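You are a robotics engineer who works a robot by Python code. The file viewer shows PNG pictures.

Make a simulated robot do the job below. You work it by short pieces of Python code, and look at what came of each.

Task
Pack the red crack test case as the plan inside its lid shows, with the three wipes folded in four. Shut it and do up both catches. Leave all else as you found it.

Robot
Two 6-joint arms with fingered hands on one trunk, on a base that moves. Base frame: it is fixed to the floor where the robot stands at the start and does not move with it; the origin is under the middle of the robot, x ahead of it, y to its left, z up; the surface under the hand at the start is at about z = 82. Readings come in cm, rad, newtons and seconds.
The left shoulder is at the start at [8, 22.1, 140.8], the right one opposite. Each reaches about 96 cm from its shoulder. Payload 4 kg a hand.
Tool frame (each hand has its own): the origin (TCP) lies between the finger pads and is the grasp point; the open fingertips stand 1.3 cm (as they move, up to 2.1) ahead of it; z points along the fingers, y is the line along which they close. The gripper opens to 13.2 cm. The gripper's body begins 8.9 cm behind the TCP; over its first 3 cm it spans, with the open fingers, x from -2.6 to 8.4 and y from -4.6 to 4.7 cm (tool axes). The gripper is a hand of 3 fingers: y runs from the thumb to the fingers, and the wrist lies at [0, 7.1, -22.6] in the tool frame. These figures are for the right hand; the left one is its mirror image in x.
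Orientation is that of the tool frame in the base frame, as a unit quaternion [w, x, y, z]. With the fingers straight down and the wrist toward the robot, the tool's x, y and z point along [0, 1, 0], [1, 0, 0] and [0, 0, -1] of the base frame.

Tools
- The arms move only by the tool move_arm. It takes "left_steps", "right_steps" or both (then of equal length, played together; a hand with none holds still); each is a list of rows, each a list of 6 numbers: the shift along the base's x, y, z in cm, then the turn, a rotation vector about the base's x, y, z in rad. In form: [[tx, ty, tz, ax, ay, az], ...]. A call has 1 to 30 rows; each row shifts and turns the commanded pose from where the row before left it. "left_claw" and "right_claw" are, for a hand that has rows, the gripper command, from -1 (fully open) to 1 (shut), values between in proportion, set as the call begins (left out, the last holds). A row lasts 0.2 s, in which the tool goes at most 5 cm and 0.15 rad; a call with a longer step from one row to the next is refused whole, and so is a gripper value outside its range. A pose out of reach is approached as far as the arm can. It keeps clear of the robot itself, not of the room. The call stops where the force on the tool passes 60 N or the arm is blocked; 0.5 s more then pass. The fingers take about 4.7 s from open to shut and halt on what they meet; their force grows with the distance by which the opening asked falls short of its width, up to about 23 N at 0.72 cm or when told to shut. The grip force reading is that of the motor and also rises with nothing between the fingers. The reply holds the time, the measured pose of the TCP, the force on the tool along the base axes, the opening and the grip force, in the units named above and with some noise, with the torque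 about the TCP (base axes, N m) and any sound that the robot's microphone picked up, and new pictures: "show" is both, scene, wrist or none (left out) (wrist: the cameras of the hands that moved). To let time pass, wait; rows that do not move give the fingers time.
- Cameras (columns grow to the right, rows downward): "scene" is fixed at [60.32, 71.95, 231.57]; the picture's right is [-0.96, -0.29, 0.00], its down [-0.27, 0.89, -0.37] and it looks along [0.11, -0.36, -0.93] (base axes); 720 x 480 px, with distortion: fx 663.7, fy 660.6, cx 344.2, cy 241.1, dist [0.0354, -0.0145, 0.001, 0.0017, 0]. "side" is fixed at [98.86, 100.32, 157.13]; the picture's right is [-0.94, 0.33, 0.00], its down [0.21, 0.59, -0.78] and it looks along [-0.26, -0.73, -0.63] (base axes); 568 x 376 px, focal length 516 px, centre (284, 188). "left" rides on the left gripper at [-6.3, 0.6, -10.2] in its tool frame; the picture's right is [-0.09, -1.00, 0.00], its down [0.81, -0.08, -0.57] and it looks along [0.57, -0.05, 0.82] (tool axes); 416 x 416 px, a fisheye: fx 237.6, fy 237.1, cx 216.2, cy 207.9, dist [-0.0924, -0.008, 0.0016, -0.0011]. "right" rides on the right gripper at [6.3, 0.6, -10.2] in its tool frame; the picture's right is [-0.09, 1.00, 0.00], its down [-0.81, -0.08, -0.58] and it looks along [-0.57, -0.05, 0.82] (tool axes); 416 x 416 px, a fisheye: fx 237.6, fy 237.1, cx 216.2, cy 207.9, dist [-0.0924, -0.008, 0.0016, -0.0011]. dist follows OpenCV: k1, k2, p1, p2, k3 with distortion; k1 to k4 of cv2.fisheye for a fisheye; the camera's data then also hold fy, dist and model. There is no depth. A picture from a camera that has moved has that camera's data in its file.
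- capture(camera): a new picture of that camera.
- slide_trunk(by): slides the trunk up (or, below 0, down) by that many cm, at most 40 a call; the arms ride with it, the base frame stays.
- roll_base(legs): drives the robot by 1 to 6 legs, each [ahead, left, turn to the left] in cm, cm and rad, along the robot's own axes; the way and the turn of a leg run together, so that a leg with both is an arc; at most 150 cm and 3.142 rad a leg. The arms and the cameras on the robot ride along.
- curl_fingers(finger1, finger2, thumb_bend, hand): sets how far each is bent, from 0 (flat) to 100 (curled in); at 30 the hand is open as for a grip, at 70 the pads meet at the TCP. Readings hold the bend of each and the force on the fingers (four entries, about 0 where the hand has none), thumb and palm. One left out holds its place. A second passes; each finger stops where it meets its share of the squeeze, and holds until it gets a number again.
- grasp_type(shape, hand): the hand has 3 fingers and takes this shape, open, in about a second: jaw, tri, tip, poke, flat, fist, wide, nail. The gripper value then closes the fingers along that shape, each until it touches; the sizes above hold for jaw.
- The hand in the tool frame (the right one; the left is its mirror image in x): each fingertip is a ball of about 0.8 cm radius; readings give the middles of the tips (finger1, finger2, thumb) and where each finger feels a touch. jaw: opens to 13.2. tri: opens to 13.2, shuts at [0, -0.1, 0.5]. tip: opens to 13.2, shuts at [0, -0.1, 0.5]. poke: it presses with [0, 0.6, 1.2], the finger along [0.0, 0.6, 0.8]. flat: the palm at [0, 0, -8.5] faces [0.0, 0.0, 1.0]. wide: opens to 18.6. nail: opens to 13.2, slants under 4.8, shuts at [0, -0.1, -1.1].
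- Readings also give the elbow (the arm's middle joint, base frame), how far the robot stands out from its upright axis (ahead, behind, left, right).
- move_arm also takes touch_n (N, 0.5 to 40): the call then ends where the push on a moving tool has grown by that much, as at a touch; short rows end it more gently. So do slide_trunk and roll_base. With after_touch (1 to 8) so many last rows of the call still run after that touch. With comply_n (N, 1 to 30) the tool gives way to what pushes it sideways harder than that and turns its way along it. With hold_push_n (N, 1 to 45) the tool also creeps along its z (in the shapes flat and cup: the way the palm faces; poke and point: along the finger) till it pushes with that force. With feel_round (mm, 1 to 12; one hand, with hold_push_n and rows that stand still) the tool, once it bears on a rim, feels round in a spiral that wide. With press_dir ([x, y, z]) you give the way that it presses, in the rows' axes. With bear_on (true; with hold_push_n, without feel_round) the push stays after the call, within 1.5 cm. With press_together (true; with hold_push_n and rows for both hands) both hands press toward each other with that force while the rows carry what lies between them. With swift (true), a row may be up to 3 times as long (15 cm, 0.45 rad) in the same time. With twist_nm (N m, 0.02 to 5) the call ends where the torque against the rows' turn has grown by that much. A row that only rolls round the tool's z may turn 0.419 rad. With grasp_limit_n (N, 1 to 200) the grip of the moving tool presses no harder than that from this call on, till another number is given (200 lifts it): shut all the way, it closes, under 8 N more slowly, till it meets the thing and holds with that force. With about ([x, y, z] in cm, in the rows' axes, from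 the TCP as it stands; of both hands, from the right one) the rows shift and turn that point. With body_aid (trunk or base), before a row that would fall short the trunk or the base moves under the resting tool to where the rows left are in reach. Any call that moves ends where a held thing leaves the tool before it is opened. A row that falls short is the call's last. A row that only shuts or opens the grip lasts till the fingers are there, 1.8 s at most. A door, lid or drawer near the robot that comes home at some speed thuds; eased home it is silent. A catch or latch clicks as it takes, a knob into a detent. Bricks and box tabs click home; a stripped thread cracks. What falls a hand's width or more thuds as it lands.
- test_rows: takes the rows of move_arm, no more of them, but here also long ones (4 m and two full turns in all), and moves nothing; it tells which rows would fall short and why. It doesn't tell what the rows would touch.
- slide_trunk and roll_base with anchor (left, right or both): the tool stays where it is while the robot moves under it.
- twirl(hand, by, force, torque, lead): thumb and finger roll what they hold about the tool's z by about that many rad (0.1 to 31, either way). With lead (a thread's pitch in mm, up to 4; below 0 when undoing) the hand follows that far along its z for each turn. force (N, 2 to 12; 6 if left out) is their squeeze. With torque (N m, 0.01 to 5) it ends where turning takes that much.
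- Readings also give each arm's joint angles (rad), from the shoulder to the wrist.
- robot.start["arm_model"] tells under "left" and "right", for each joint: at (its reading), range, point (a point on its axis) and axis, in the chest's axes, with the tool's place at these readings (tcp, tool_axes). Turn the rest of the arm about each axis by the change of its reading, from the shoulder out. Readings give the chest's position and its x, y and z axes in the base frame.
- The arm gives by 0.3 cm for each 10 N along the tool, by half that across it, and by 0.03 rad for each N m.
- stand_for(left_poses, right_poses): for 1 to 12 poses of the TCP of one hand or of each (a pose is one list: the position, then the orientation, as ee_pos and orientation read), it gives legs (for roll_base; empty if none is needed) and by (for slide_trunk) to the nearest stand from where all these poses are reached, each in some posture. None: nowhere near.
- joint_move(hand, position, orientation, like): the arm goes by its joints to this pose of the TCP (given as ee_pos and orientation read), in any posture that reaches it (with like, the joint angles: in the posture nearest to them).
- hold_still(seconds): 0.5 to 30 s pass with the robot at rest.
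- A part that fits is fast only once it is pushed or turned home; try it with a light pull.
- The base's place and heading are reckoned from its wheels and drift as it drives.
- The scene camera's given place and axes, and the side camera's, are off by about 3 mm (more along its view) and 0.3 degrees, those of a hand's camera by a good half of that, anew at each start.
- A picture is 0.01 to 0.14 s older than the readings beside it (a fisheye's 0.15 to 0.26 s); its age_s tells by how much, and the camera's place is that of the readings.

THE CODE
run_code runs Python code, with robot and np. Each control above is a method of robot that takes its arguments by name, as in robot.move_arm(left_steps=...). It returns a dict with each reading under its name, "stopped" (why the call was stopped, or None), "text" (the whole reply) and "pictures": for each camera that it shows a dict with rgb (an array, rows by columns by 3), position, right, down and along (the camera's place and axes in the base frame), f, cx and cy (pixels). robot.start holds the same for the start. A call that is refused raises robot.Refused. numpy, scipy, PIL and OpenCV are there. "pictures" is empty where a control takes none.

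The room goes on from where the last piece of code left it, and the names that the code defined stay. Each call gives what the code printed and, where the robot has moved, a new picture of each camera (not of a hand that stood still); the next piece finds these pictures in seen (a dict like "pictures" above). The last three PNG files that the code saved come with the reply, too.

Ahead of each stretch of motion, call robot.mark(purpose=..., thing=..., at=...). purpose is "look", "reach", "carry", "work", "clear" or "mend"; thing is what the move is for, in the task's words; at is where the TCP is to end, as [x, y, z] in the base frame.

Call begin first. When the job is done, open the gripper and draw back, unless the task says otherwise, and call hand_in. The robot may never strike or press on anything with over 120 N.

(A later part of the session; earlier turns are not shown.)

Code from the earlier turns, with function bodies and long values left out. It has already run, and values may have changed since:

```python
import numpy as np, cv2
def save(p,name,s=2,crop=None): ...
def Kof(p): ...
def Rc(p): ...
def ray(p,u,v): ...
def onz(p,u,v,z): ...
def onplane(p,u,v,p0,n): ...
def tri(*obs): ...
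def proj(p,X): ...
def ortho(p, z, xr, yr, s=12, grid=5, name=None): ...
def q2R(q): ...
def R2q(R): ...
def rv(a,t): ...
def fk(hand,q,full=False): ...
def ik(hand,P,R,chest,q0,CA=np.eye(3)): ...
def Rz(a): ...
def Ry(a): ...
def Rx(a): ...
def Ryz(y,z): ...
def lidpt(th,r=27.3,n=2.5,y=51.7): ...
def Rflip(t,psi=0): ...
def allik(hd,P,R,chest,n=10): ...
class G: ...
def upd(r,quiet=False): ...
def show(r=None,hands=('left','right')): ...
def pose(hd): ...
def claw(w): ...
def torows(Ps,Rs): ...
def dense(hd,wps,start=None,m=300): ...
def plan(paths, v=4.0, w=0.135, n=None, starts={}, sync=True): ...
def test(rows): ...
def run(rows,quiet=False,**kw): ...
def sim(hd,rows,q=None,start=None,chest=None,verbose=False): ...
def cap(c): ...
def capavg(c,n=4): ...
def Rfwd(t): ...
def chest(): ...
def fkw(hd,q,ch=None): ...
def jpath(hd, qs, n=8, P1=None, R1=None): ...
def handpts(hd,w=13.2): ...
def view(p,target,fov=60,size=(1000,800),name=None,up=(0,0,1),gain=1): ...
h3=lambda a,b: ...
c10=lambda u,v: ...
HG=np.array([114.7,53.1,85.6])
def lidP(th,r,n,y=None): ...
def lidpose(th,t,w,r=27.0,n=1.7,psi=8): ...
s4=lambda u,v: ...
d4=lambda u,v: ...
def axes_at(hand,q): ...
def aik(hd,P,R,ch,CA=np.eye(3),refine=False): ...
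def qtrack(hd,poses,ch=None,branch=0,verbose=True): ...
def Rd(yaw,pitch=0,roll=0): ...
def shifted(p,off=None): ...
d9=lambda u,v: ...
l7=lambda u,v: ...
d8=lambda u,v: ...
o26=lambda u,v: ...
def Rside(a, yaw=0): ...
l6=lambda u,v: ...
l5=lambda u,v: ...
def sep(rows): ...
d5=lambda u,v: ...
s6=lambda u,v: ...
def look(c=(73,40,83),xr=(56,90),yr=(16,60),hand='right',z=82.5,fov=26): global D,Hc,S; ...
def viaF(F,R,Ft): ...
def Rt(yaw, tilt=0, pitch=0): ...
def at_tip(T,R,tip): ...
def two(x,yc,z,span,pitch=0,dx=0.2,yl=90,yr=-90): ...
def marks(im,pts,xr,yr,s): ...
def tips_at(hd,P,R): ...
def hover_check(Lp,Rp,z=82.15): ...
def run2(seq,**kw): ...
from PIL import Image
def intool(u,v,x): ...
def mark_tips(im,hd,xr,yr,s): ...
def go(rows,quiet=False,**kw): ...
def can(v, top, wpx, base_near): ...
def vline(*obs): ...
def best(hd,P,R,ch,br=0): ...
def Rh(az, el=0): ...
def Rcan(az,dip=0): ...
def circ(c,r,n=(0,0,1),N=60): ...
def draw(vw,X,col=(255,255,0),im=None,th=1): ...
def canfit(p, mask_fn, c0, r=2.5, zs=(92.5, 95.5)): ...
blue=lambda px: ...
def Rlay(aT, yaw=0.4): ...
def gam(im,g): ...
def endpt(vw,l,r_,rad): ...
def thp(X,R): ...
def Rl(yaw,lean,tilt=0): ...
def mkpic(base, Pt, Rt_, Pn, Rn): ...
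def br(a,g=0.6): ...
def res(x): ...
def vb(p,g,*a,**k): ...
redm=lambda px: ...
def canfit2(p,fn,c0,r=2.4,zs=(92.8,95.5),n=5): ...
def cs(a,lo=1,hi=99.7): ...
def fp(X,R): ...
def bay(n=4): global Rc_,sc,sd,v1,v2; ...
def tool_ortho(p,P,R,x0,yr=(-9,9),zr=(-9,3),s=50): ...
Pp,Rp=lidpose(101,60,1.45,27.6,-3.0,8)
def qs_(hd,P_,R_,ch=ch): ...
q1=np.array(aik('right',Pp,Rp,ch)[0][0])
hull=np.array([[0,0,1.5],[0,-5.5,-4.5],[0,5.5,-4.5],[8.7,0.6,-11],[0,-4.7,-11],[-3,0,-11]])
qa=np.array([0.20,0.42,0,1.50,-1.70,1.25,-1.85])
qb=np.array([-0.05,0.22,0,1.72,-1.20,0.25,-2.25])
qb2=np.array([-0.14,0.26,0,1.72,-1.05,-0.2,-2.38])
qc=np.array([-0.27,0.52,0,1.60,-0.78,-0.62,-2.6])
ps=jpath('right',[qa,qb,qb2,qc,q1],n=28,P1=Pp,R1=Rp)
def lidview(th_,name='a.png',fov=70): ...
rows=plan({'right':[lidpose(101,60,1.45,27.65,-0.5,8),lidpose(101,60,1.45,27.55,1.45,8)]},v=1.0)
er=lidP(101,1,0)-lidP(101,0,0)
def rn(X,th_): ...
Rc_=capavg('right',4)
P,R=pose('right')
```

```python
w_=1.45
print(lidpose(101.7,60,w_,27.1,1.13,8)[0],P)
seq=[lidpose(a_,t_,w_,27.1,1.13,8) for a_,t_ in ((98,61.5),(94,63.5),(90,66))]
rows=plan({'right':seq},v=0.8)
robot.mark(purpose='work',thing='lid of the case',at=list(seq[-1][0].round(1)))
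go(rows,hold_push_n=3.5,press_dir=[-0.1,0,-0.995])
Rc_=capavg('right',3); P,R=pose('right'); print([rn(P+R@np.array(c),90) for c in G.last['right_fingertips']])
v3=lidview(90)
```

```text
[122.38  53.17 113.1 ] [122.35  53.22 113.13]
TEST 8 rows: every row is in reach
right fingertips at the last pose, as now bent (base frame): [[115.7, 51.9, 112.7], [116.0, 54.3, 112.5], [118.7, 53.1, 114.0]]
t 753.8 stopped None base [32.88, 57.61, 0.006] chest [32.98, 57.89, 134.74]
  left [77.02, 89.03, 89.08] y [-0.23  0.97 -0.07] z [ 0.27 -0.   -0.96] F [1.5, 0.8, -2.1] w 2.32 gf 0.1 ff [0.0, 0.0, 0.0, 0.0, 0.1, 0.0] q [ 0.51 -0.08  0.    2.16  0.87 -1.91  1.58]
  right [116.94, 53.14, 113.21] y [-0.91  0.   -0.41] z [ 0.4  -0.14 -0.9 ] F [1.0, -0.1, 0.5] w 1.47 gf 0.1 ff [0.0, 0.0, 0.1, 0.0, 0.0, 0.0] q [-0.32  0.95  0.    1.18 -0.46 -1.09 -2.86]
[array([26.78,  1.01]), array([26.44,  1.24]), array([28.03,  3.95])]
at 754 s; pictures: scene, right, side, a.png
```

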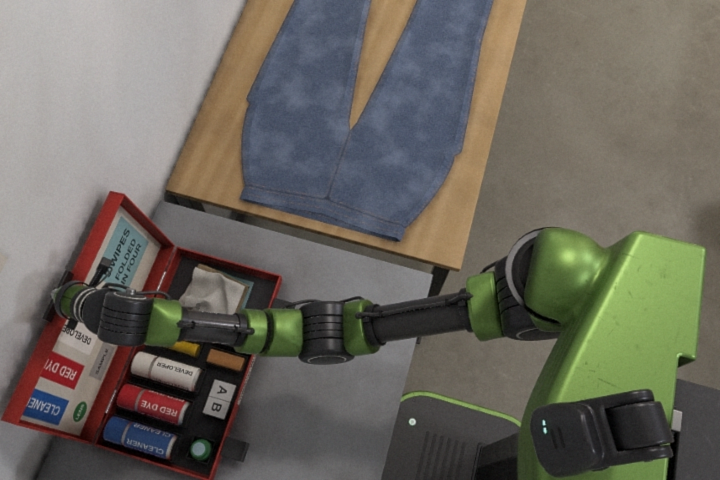

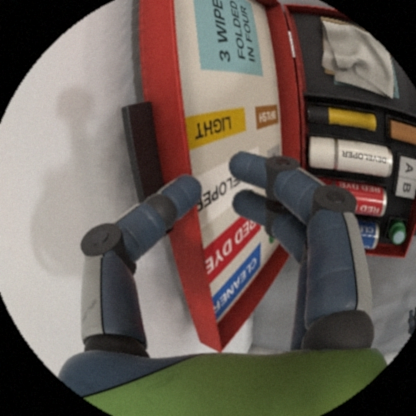

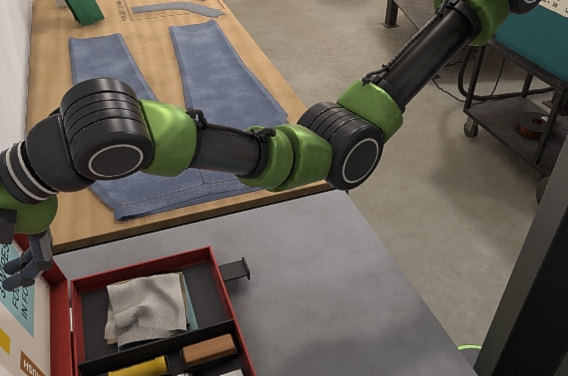

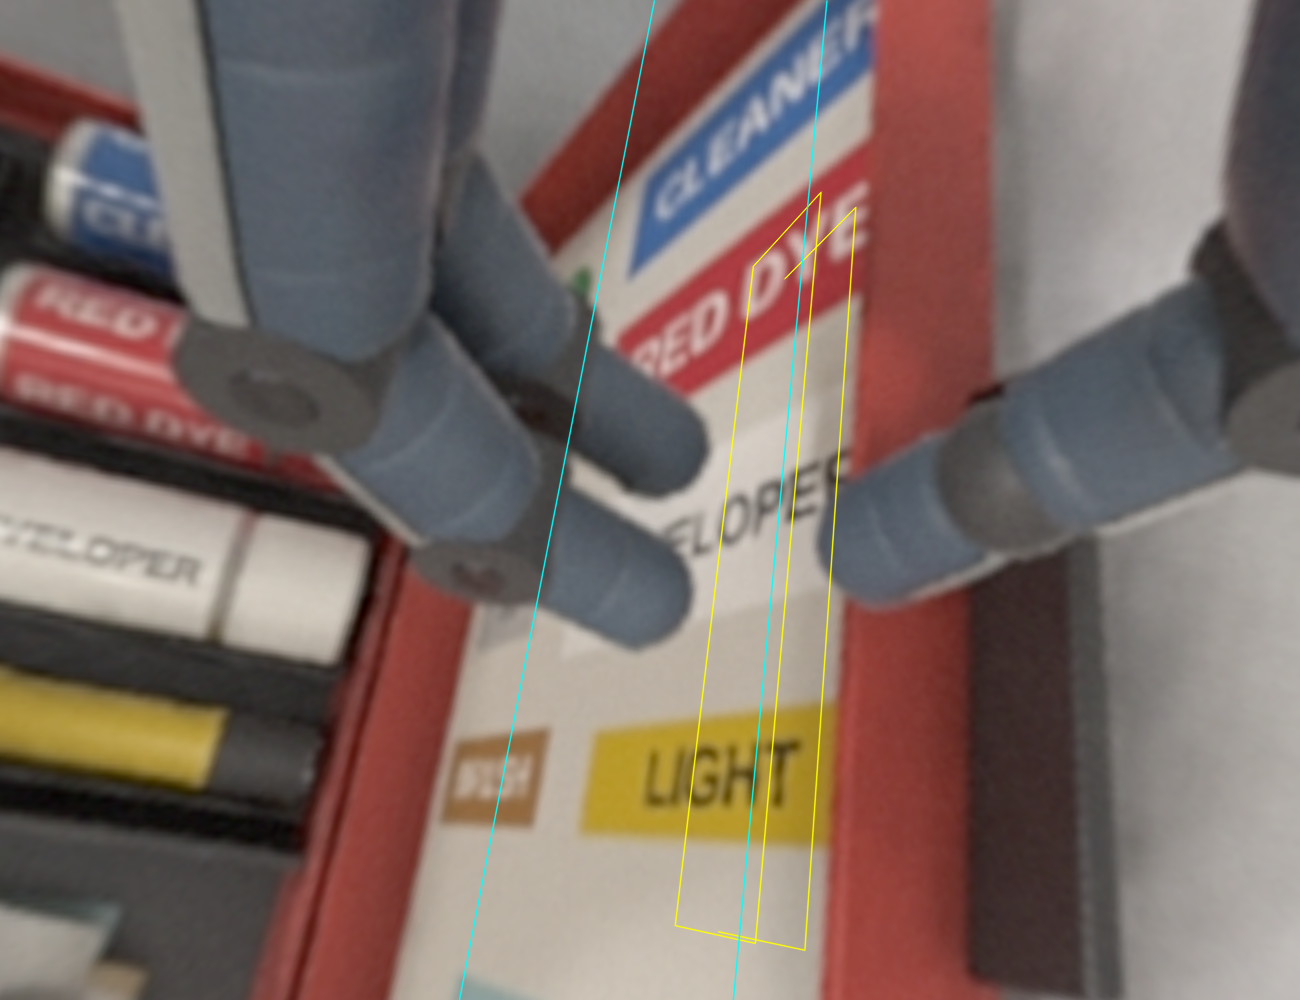

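```python
A0=101.7
rows=plan({'right':[lidpose(A0,63,1.45,27.7,-1.8,8),lidpose(A0,63,1.45,27.6,0.9,8),lidpose(A0,63,1.45,27.2,1.45,8)]},v=1.0)
robot.mark(purpose='mend',thing='lid of the case',at=list(lidpose(A0,63,0.95,27.1,1.55,8)[0].round(1)))
go(rows,touch_n=3)
P,R=pose('right'); print([rn(P+R@np.array(c),A0) for c in G.last['right_fingertips']])
if G.last['stopped'] is None:
    rows=plan({'right':[lidpose(A0,63,0.95,27.1,1.55,8)]},n=3)
    run(rows,right_claw=1,grasp_limit_n=8)
    P,R=pose('right'); print([rn(P+R@np.array(c),A0) for c in G.last['right_fingertips']],[rn(P+R@np.array(c),A0) for c in G.last.get('right_touch',[]) if c is not None and len(c)==3])
Rc_=capavg('right',3); v3=lidview(A0)
```

```text
TEST 8 rows: every row is in reach
right fingertips at the last pose, as now bent (base frame): [[121.6, 51.9, 112.1], [121.7, 54.3, 111.8], [124.5, 53.1, 113.5]]
t 757.0 stopped stopped in row 8 (right hand): the force on the tool changed by as much as was asked; the commanded pose now lies on the row's line, as far along as the tool got base [32.88, 57.62, 0.006] chest [32.99, 57.91, 134.74]
  left [77.06, 89.04, 89.06] y [-0.23  0.97 -0.07] z [ 0.27 -0.   -0.96] F [1.8, 0.6, -1.7] w 2.32 gf 0.0 ff [0.0, 0.0, 0.1, 0.0, 0.1, 0.1] q [ 0.51 -0.08  0.    2.16  0.87 -1.91  1.58]
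  right [122.25, 53.18, 113.58] y [-0.89 -0.   -0.46] z [ 0.45 -0.14 -0.88] F [-2.5, -0.3, -0.2] w 1.41 gf 0.1 ff [0.1, 0.1, 0.1, 0.1, 1.6, 0.0] q [-0.3   1.08  0.    0.89 -0.5  -0.89 -2.77]
  > right_touch: [-, -, [-0.09, -5.47, -3.69]]
[array([27.81,  0.75]), array([27.55,  1.05]), array([29.62,  3.15])]
at 757 s; pictures: scene, right, side, a.png
```

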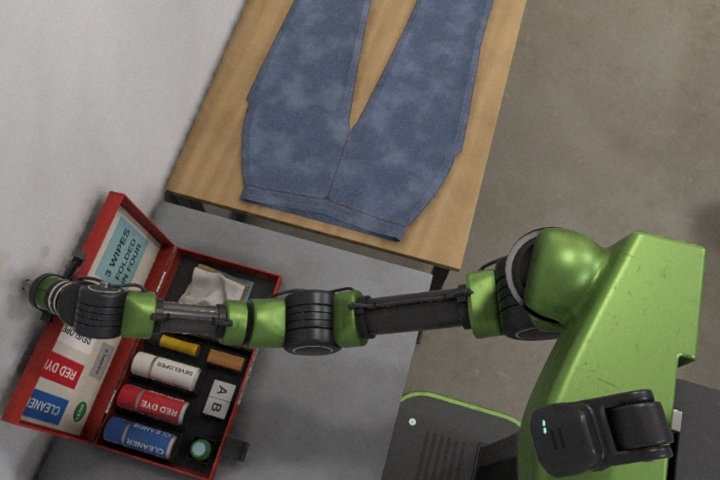

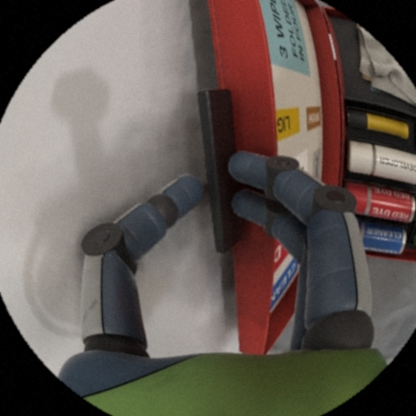

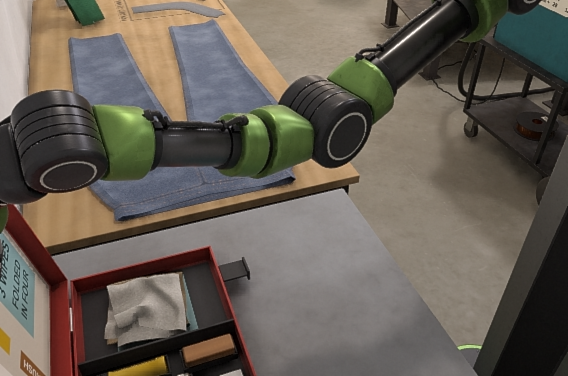

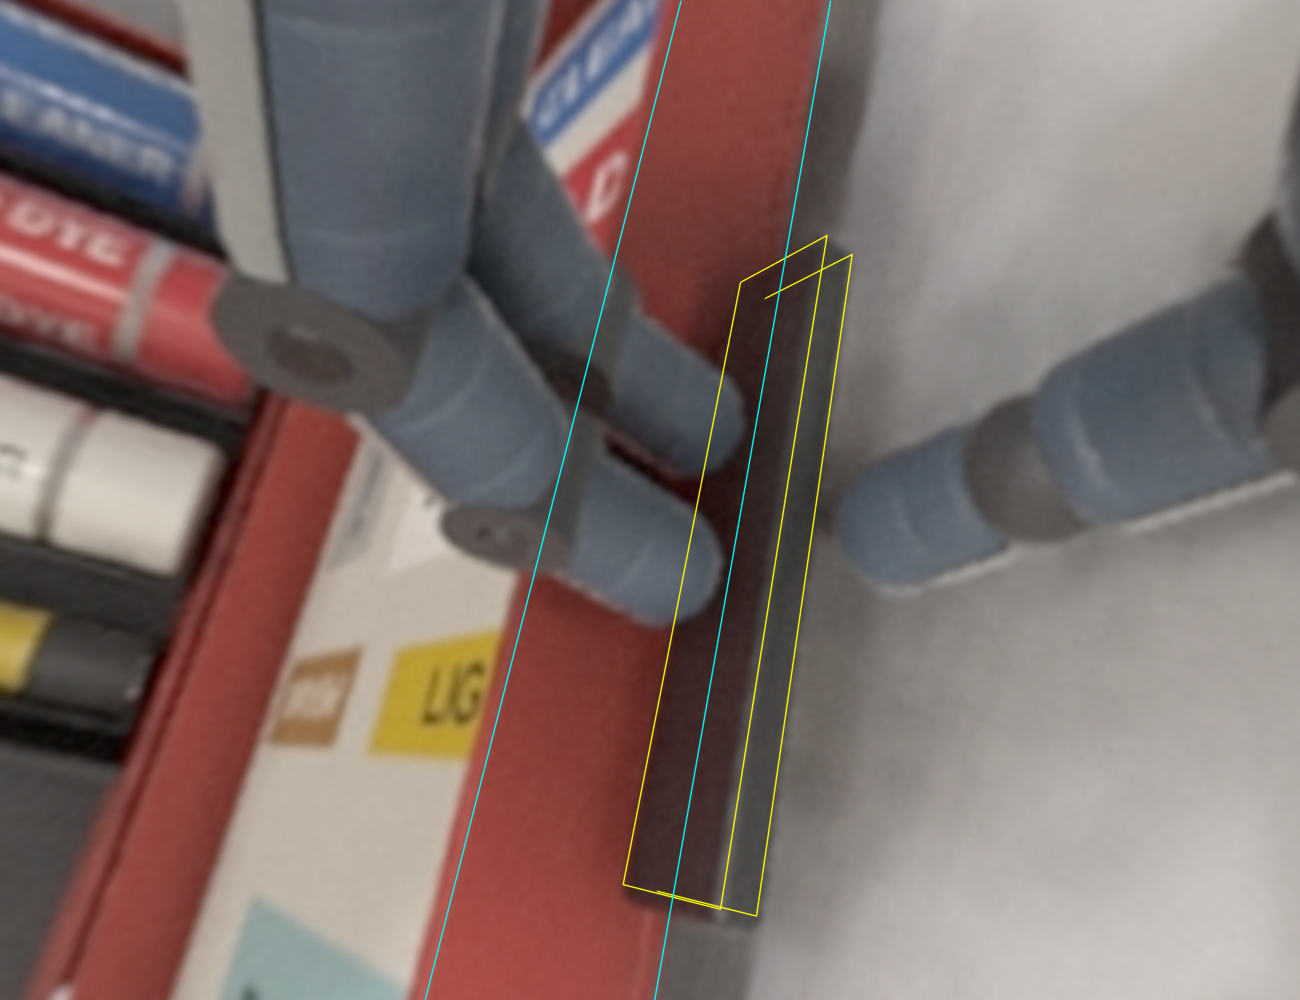

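```python
rows=plan({'right':[lidpose(A0,59,1.45,27.35,1.1,8),lidpose(A0,59,1.2,27.15,1.45,8)]},n=4)
go(rows,touch_n=4)
P,R=pose('right'); print([rn(P+R@np.array(c),A0) for c in G.last['right_fingertips']])
r=robot.move_arm(right_steps=[[*(R[:,1]*0.06),0,0,0]]*3,right_claw=1,grasp_limit_n=7); upd(r)
P,R=pose('right'); print([rn(P+R@np.array(c),A0) for c in G.last['right_fingertips']],G.last.get('right_touch'))
Rc_=capavg('right',3); v3=lidview(A0)
```

```text
TEST 4 rows: every row is in reach
right fingertips at the last pose, as now bent (base frame): [[121.5, 51.9, 112.1], [121.7, 54.3, 111.8], [124.2, 53.1, 113.6]]
t 758.4 stopped None base [32.88, 57.61, 0.006] chest [32.93, 57.89, 134.75]
  left [76.98, 89.03, 89.09] y [-0.23  0.97 -0.07] z [ 0.27 -0.   -0.96] F [1.5, 0.7, -1.9] w 2.32 gf 0.0 ff [0.0, 0.0, 0.1, 0.0, 0.0, 0.0] q [ 0.51 -0.08  0.    2.16  0.87 -1.91  1.58]
  right [122.54, 53.23, 113.27] y [-0.86 -0.   -0.51] z [ 0.51 -0.14 -0.85] F [-1.7, -0.2, 1.6] w 1.53 gf 0.0 ff [0.0, 2.5, 0.0, 0.1, 0.0, 0.0] q [-0.3   1.04  0.    0.93 -0.55 -0.84 -2.74]
  > right_touch: [-, [-1.47, 1.52, 1.3], -]
[array([27.51,  1.17]), array([27.09,  1.33]), array([29.46,  3.45])]
t 759.7 stopped None base [32.88, 57.61, 0.006] chest [32.92, 57.9, 134.74]
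  left [77.0, 89.04, 89.08] y [-0.23  0.97 -0.07] z [ 0.27 -0.   -0.96] F [1.2, 1.1, -2.2] w 2.32 gf 0.1 ff [0.0, 0.0, 0.0, 0.0, 0.1, 0.0] q [ 0.51 -0.08  0.    2.16  0.87 -1.91  1.58]
  right [122.45, 53.23, 113.23] y [-0.86 -0.   -0.51] z [ 0.51 -0.14 -0.85] F [-1.7, 0.8, 2.7] w 0.9 gf 4.7 ff [2.5, 2.6, 0.0, 0.0, 4.5, 0.0] q [-0.31  1.04  0.    0.94 -0.55 -0.84 -2.74]
  > right_touch: [[0.78, 0.96, 1.38], [-1.49, 1.33, 1.31], [-0.01, -0.61, 0.64]]
[array([27.61,  1.28]), array([27.14,  1.3 ]), array([29.18,  3.11])] [[0.78, 0.96, 1.38], [-1.49, 1.33, 1.31], [-0.01, -0.61, 0.64]]
at 760 s; pictures: scene, right, side, a.png
```

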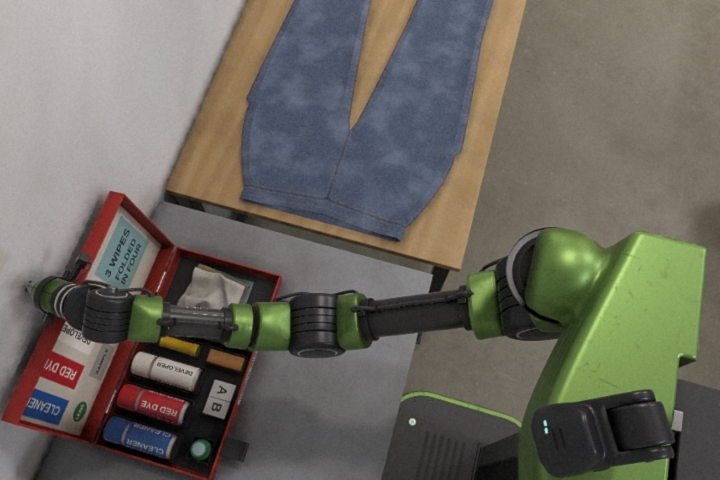

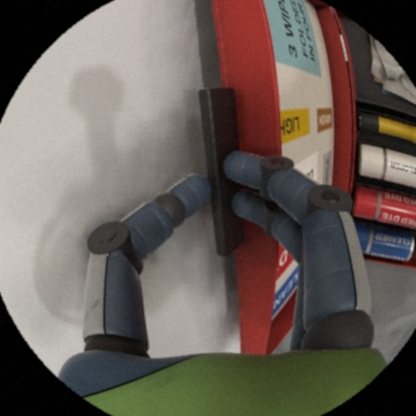

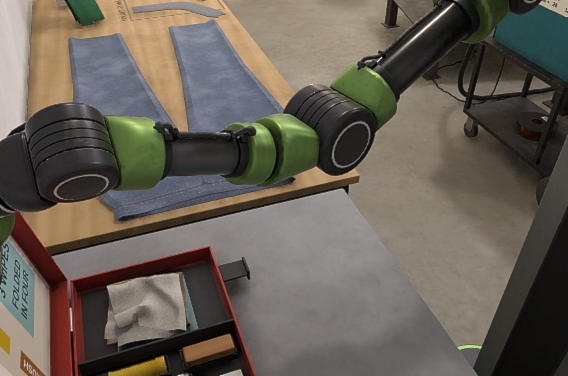

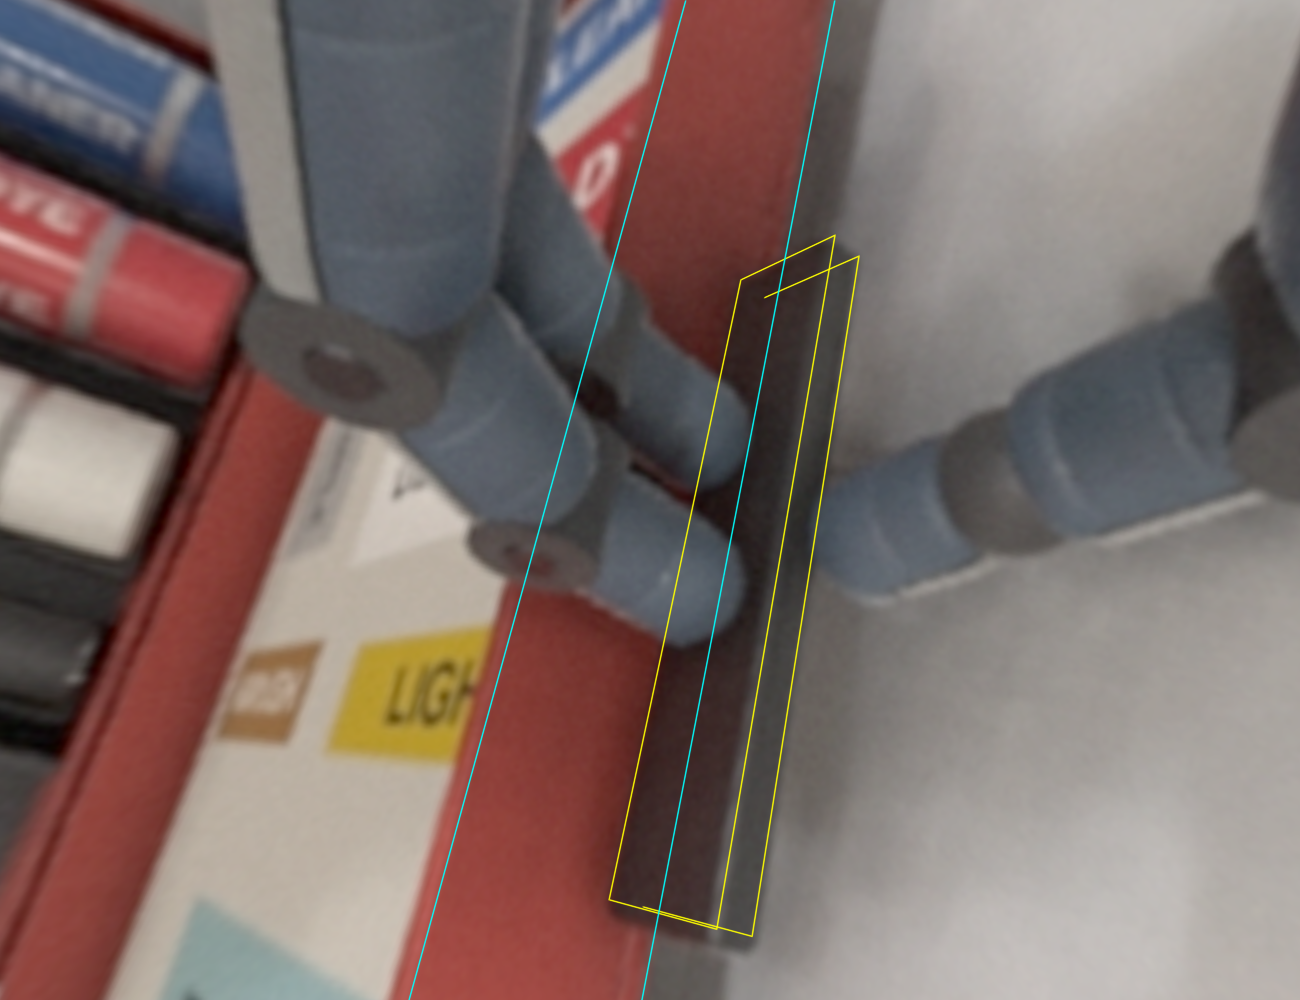

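```python
import inspect
Rc_=cap('right'); P,R=pose('right'); print(P); 
lidview(101.7,'a.png')
S_=cap('side'); Image.fromarray(S_['rgb']).resize((1136,752),Image.LANCZOS).save('b.png')
C_=cap('scene'); Image.fromarray(C_['rgb']).resize((1440,960),Image.LANCZOS).save('c.png')
for t in G.last['right_fingertips']: print(rn(P+R@np.array(t),101.7))
for t in G.last['right_touch']: print('touch',rn(P+R@np.array(t),101.7))
```

```text
[122.45  53.23 113.23]
[27.61  1.28]
[27.14  1.3 ]
[29.18  3.11]
touch [27.05  2.13]
touch [26.62  2.02]
touch [28.57  2.87]
at 760 s; pictures: a.png, b.png, c.png
```

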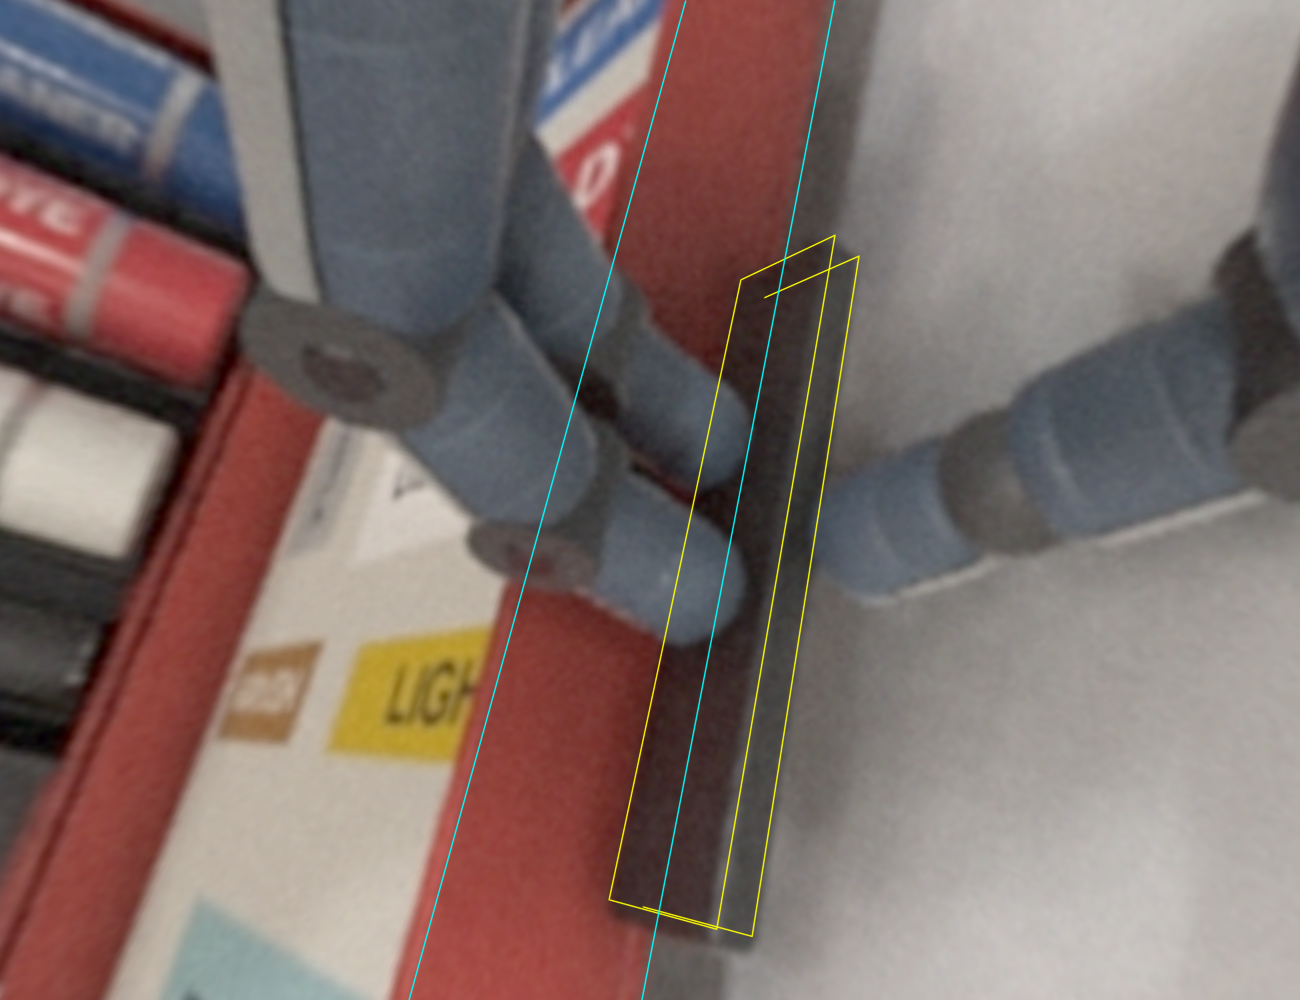

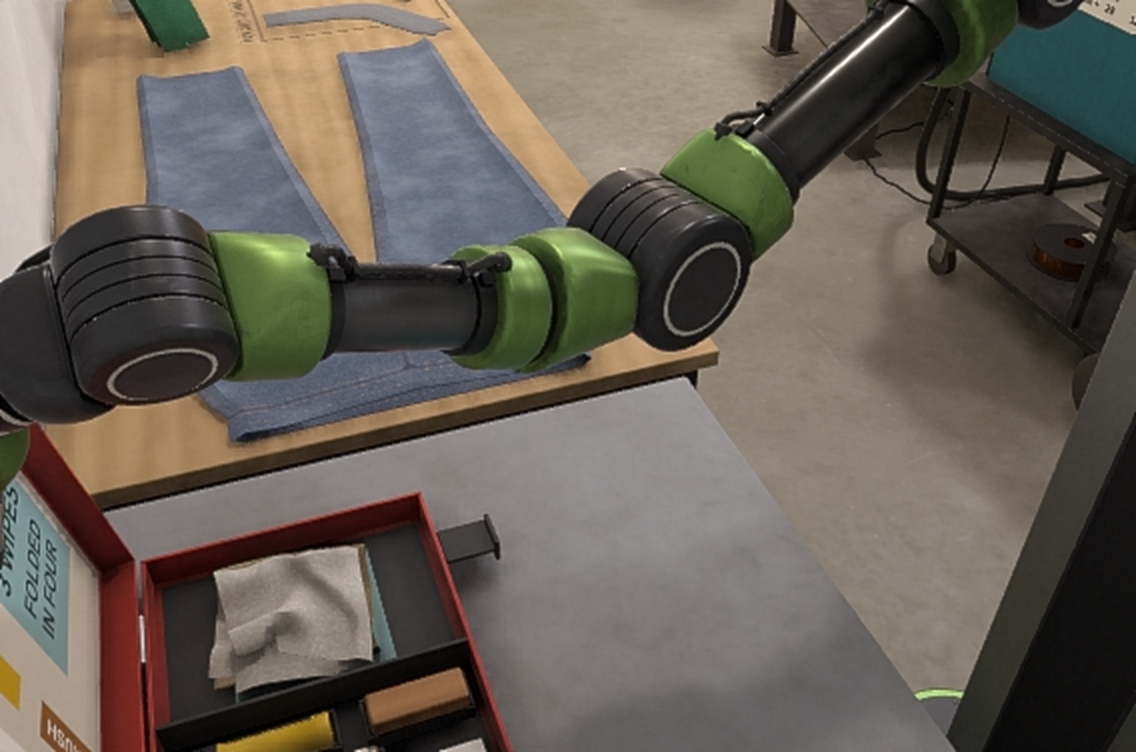

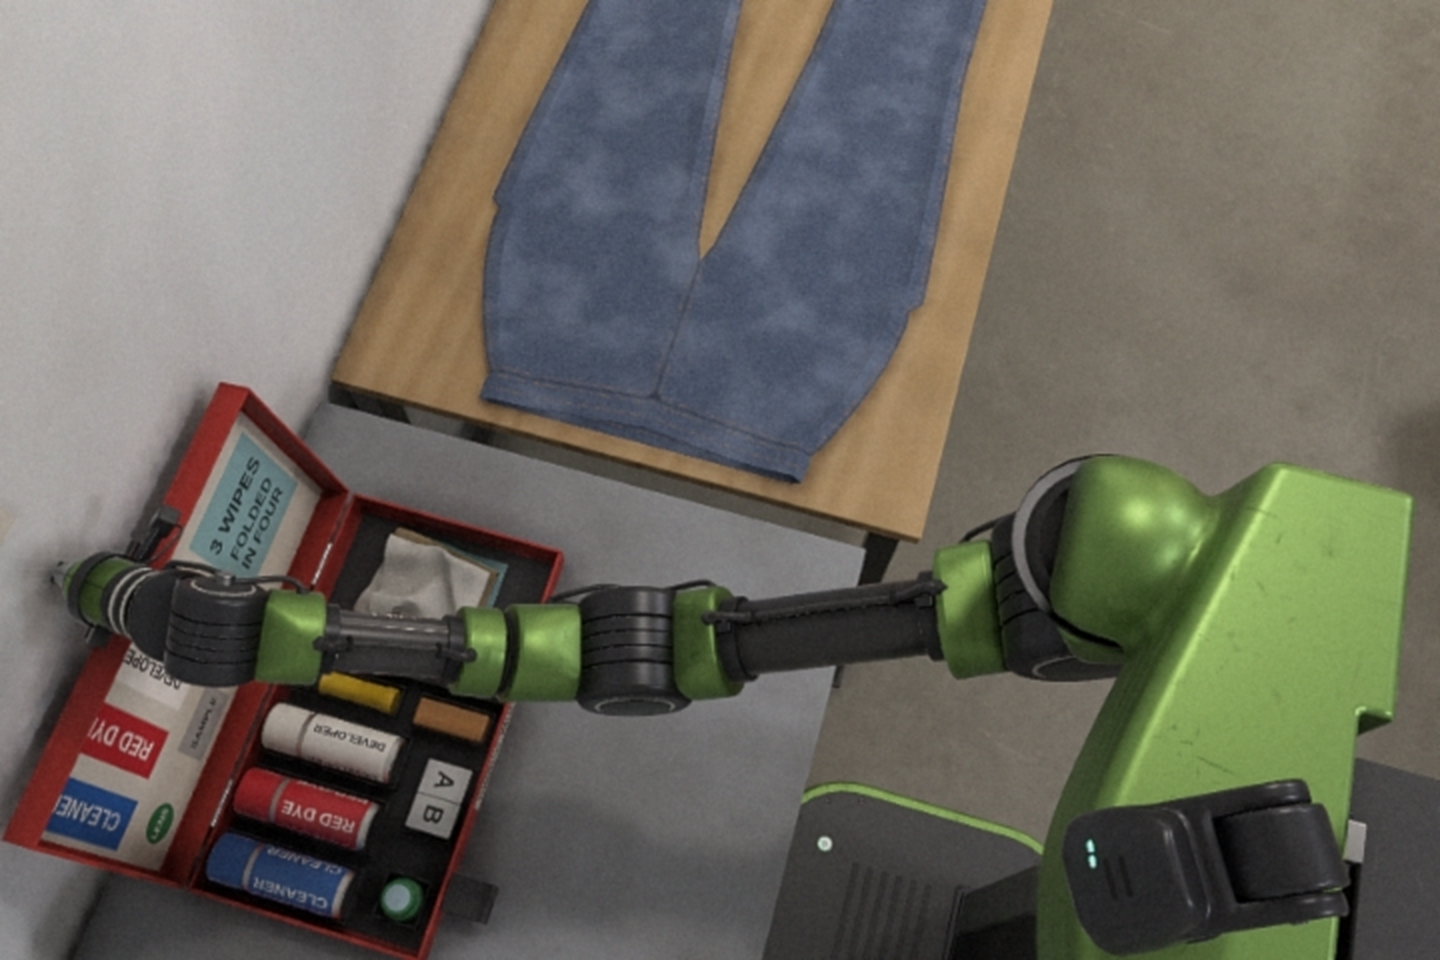

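```python
P,R=pose('right')
print(lidpose(101.7,59,0.9,27.3,1.3,8)[0],P)
d0=P-lidpose(101.7,59,0.9,27.3,1.3,8)[0]
way=[]
for th_,t_ in ((100,59.3),(98,61),(95.5,63.5),(93,65.5)):
    p_,R_=lidpose(th_,t_,0.9,27.3,1.3,8); way.append((p_+d0,R_))
rows=plan({'right':way},v=0.7)
print(np.round(np.array(rows['right'] if 'right' in rows else list(rows.values())[0]),3))
print(test(rows))
```

```text
[122.33  53.17 113.14] [122.45  53.23 113.23]
[[-0.34  0.    0.09  0.    0.   -0.  ]
 [-0.59  0.    0.13  0.    0.01 -0.  ]
 [-0.57  0.    0.11 -0.    0.02  0.  ]
 [-0.51  0.    0.08  0.    0.02 -0.  ]
 [-0.46  0.    0.07 -0.    0.02  0.  ]
 [-0.52  0.    0.06 -0.    0.02  0.  ]
 [-0.61  0.    0.06  0.    0.02 -0.  ]
 [-0.36  0.    0.03 -0.    0.01 -0.  ]]
TEST 8 rows: every row is in reach
right fingertips at the last pose, as now bent (base frame): [[117.5, 51.9, 112.9], [117.4, 54.3, 112.4], [119.7, 53.1, 113.8]]
{'stopped': None, 'text': 'every row is in reach\nright fingertips at the last pose, as now bent (base frame): [[117.5, 51.9, 112.9], [117.4, 54.3, 112.4], [119.7, 53.1, 113.8]]', 'every row is in reach': '', 'right fingertips at the last pose, as now bent (base frame)': [[117.5, 51.9, 112.9], [117.4, 54.3, 112.4], [119.7, 53.1, 113.8]], 'pictures': {}}
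at 760 s; pictures: scene, side
```

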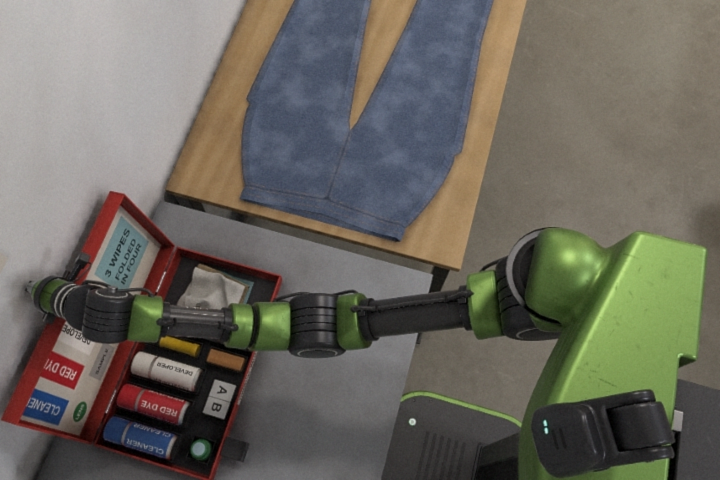

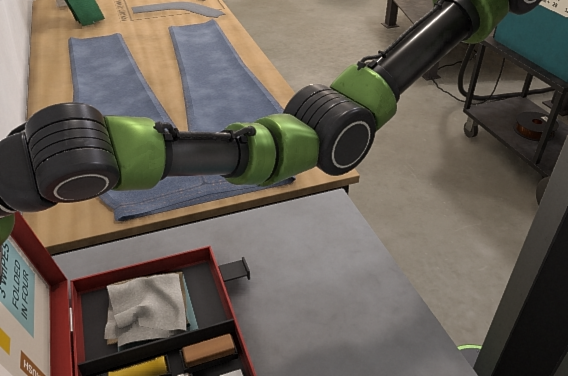

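```python
robot.mark(purpose='work',thing='lid of the red crack test case',at=[float(x) for x in way[-1][0]])
k=list(rows.keys())[0]
rows2={k:[[0]*6]*2+[list(map(float,r)) for r in rows[k]]}
r=go(rows2,hold_push_n=9,press_dir=[-0.13,0,-0.99])
Rc_=cap('right'); P,R=pose('right')
lidview(93,'a.png')
for t in G.last['right_fingertips']: print(rn(P+R@np.array(t),93))
print(G.last['right_finger forces'],G.last.get('right_touch'))
```

```text
TEST 10 rows: every row is in reach
right fingertips at the last pose, as now bent (base frame): [[117.5, 51.9, 112.9], [117.4, 54.3, 112.4], [119.7, 53.1, 113.8]]
t 762.3 stopped None base [32.88, 57.61, 0.006] chest [32.89, 57.9, 134.75]
  left [76.98, 89.04, 89.1] y [-0.23  0.97 -0.07] z [ 0.27 -0.   -0.96] F [0.9, 1.2, -2.3] w 2.32 gf 0.0 ff [0.1, 0.1, 0.0, 0.0, 0.0, 0.0] q [ 0.51 -0.08  0.    2.16  0.87 -1.91  1.58]
  right [118.44, 53.18, 113.47] y [-0.91  0.   -0.42] z [ 0.41 -0.14 -0.9 ] F [2.8, 0.5, 6.6] w 0.95 gf 6.8 ff [2.4, 3.8, 0.0, 0.0, 6.5, 0.1] q [-0.32  0.99  0.    1.1  -0.47 -1.04 -2.84]
  > right_touch: [[1.08, 0.39, 0.65], [-1.27, 0.82, 0.66], [-0.05, -0.62, 0.18]]
[27.33  1.49]
[27.05  1.5 ]
[28.32  3.6 ]
[2.4, 3.8, 0.0, 0.0, 6.5, 0.1] [[1.08, 0.39, 0.65], [-1.27, 0.82, 0.66], [-0.05, -0.62, 0.18]]
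at 762 s; pictures: scene, right, side, a.png
```

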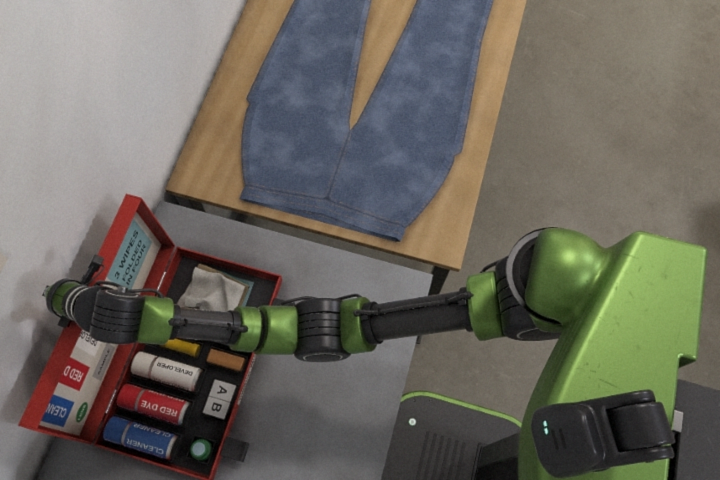

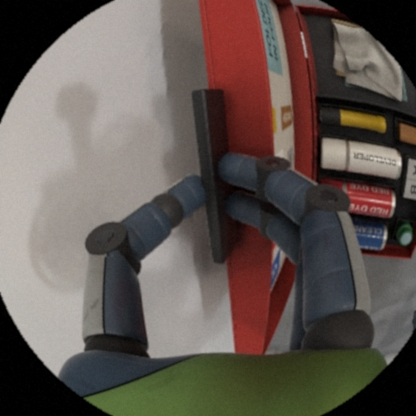

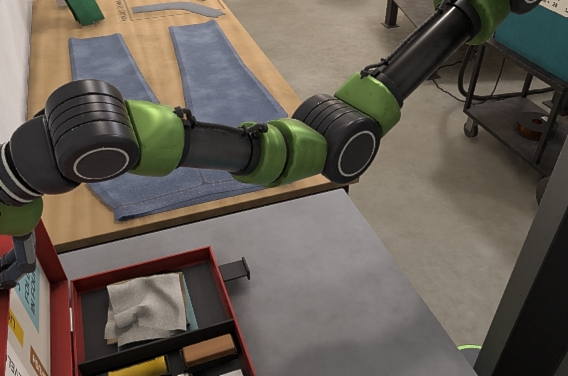

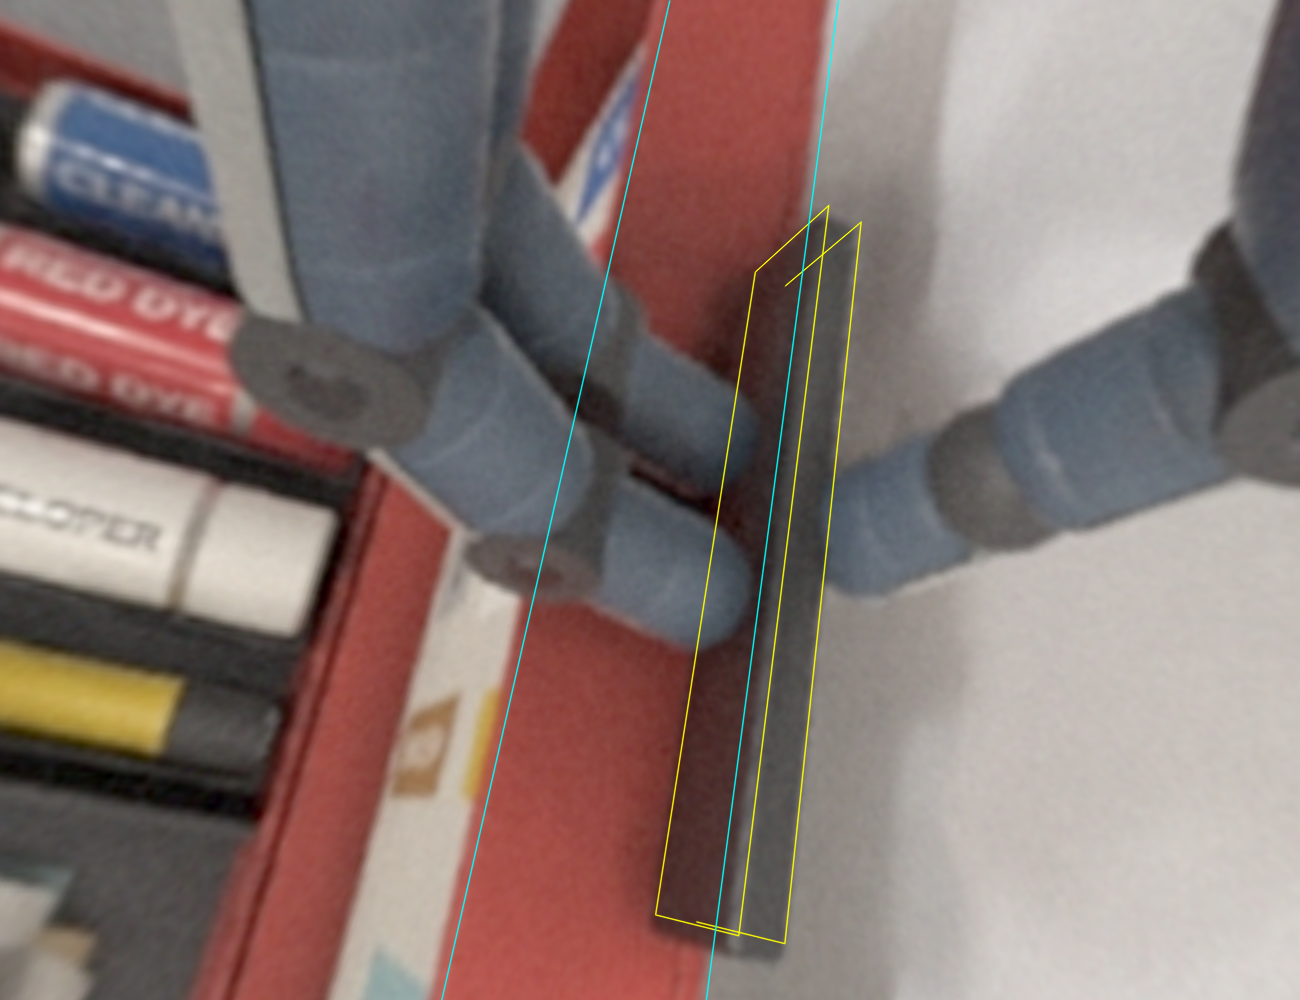

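```python
P,R=pose('right')
print(lidpose(93,65.5,0.95,27.2,1.5,8)[0],P)
way=[]
for th_,t_ in ((88,65.8),(83,65.4),(78,64.5),(73,63),(68,61.2)):
    way.append(lidpose(th_,t_,0.8,27.2,1.5,8))
rows=plan({'right':way},v=1.6)
print(np.round(np.array(rows[list(rows)[0]]),2))
robot.mark(purpose='work',thing='lid of the red crack test case',at=[float(x) for x in way[-1][0]])
r=go(rows)
Rc_=cap('right'); P,R=pose('right')
lidview(68,'a.png')
for t in G.last['right_fingertips']: print(rn(P+R@np.array(t),68))
print(G.last['right_finger forces'],G.last.get('right_touch'))
```

```text
[118.58  53.17 113.66] [118.44  53.18 113.47]
[[-0.8  -0.01  0.16  0.    0.    0.  ]
 [-1.46 -0.01  0.15  0.    0.    0.  ]
 [-1.47 -0.   -0.02  0.   -0.    0.  ]
 [-1.47  0.   -0.06  0.   -0.01 -0.  ]
 [-1.46  0.   -0.16 -0.   -0.01  0.  ]
 [-1.45  0.   -0.23  0.   -0.01 -0.  ]
 [-1.44  0.   -0.3  -0.   -0.02  0.  ]
 [-1.42  0.   -0.38  0.   -0.02  0.  ]
 [-0.77  0.   -0.24 -0.   -0.01  0.  ]]
TEST 9 rows: every row is in reach
right fingertips at the last pose, as now bent (base frame): [[105.9, 51.9, 111.3], [106.0, 54.3, 110.9], [108.0, 53.1, 112.2]]
t 764.5 stopped None base [32.88, 57.61, 0.006] chest [32.83, 57.89, 134.74]
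  left [76.99, 89.03, 89.1] y [-0.23  0.97 -0.07] z [ 0.27 -0.   -0.96] F [0.5, 1.0, -1.5] w 2.32 gf 0.0 ff [0.1, 0.0, 0.0, 0.0, 0.0, 0.0] q [ 0.51 -0.08  0.    2.15  0.87 -1.91  1.58]
  right [106.59, 53.15, 112.26] y [-0.88  0.   -0.48] z [ 0.47 -0.14 -0.87] F [-1.0, -0.3, 4.5] w 1.01 gf 7.5 ff [3.4, 2.0, 0.0, 0.0, 5.5, 0.0] q [-0.39  0.65  0.    1.69 -0.51 -1.23 -2.89]
  > right_touch: [[1.04, 0.64, 0.46], [-1.15, 0.59, 0.44], [0.05, -0.31, 0.13]]
[27.31  1.25]
[27.09  1.29]
[27.69  3.28]
[3.4, 2.0, 0.0, 0.0, 5.5, 0.0] [[1.04, 0.64, 0.46], [-1.15, 0.59, 0.44], [0.05, -0.31, 0.13]]
at 765 s; pictures: scene, right, side, a.png
```

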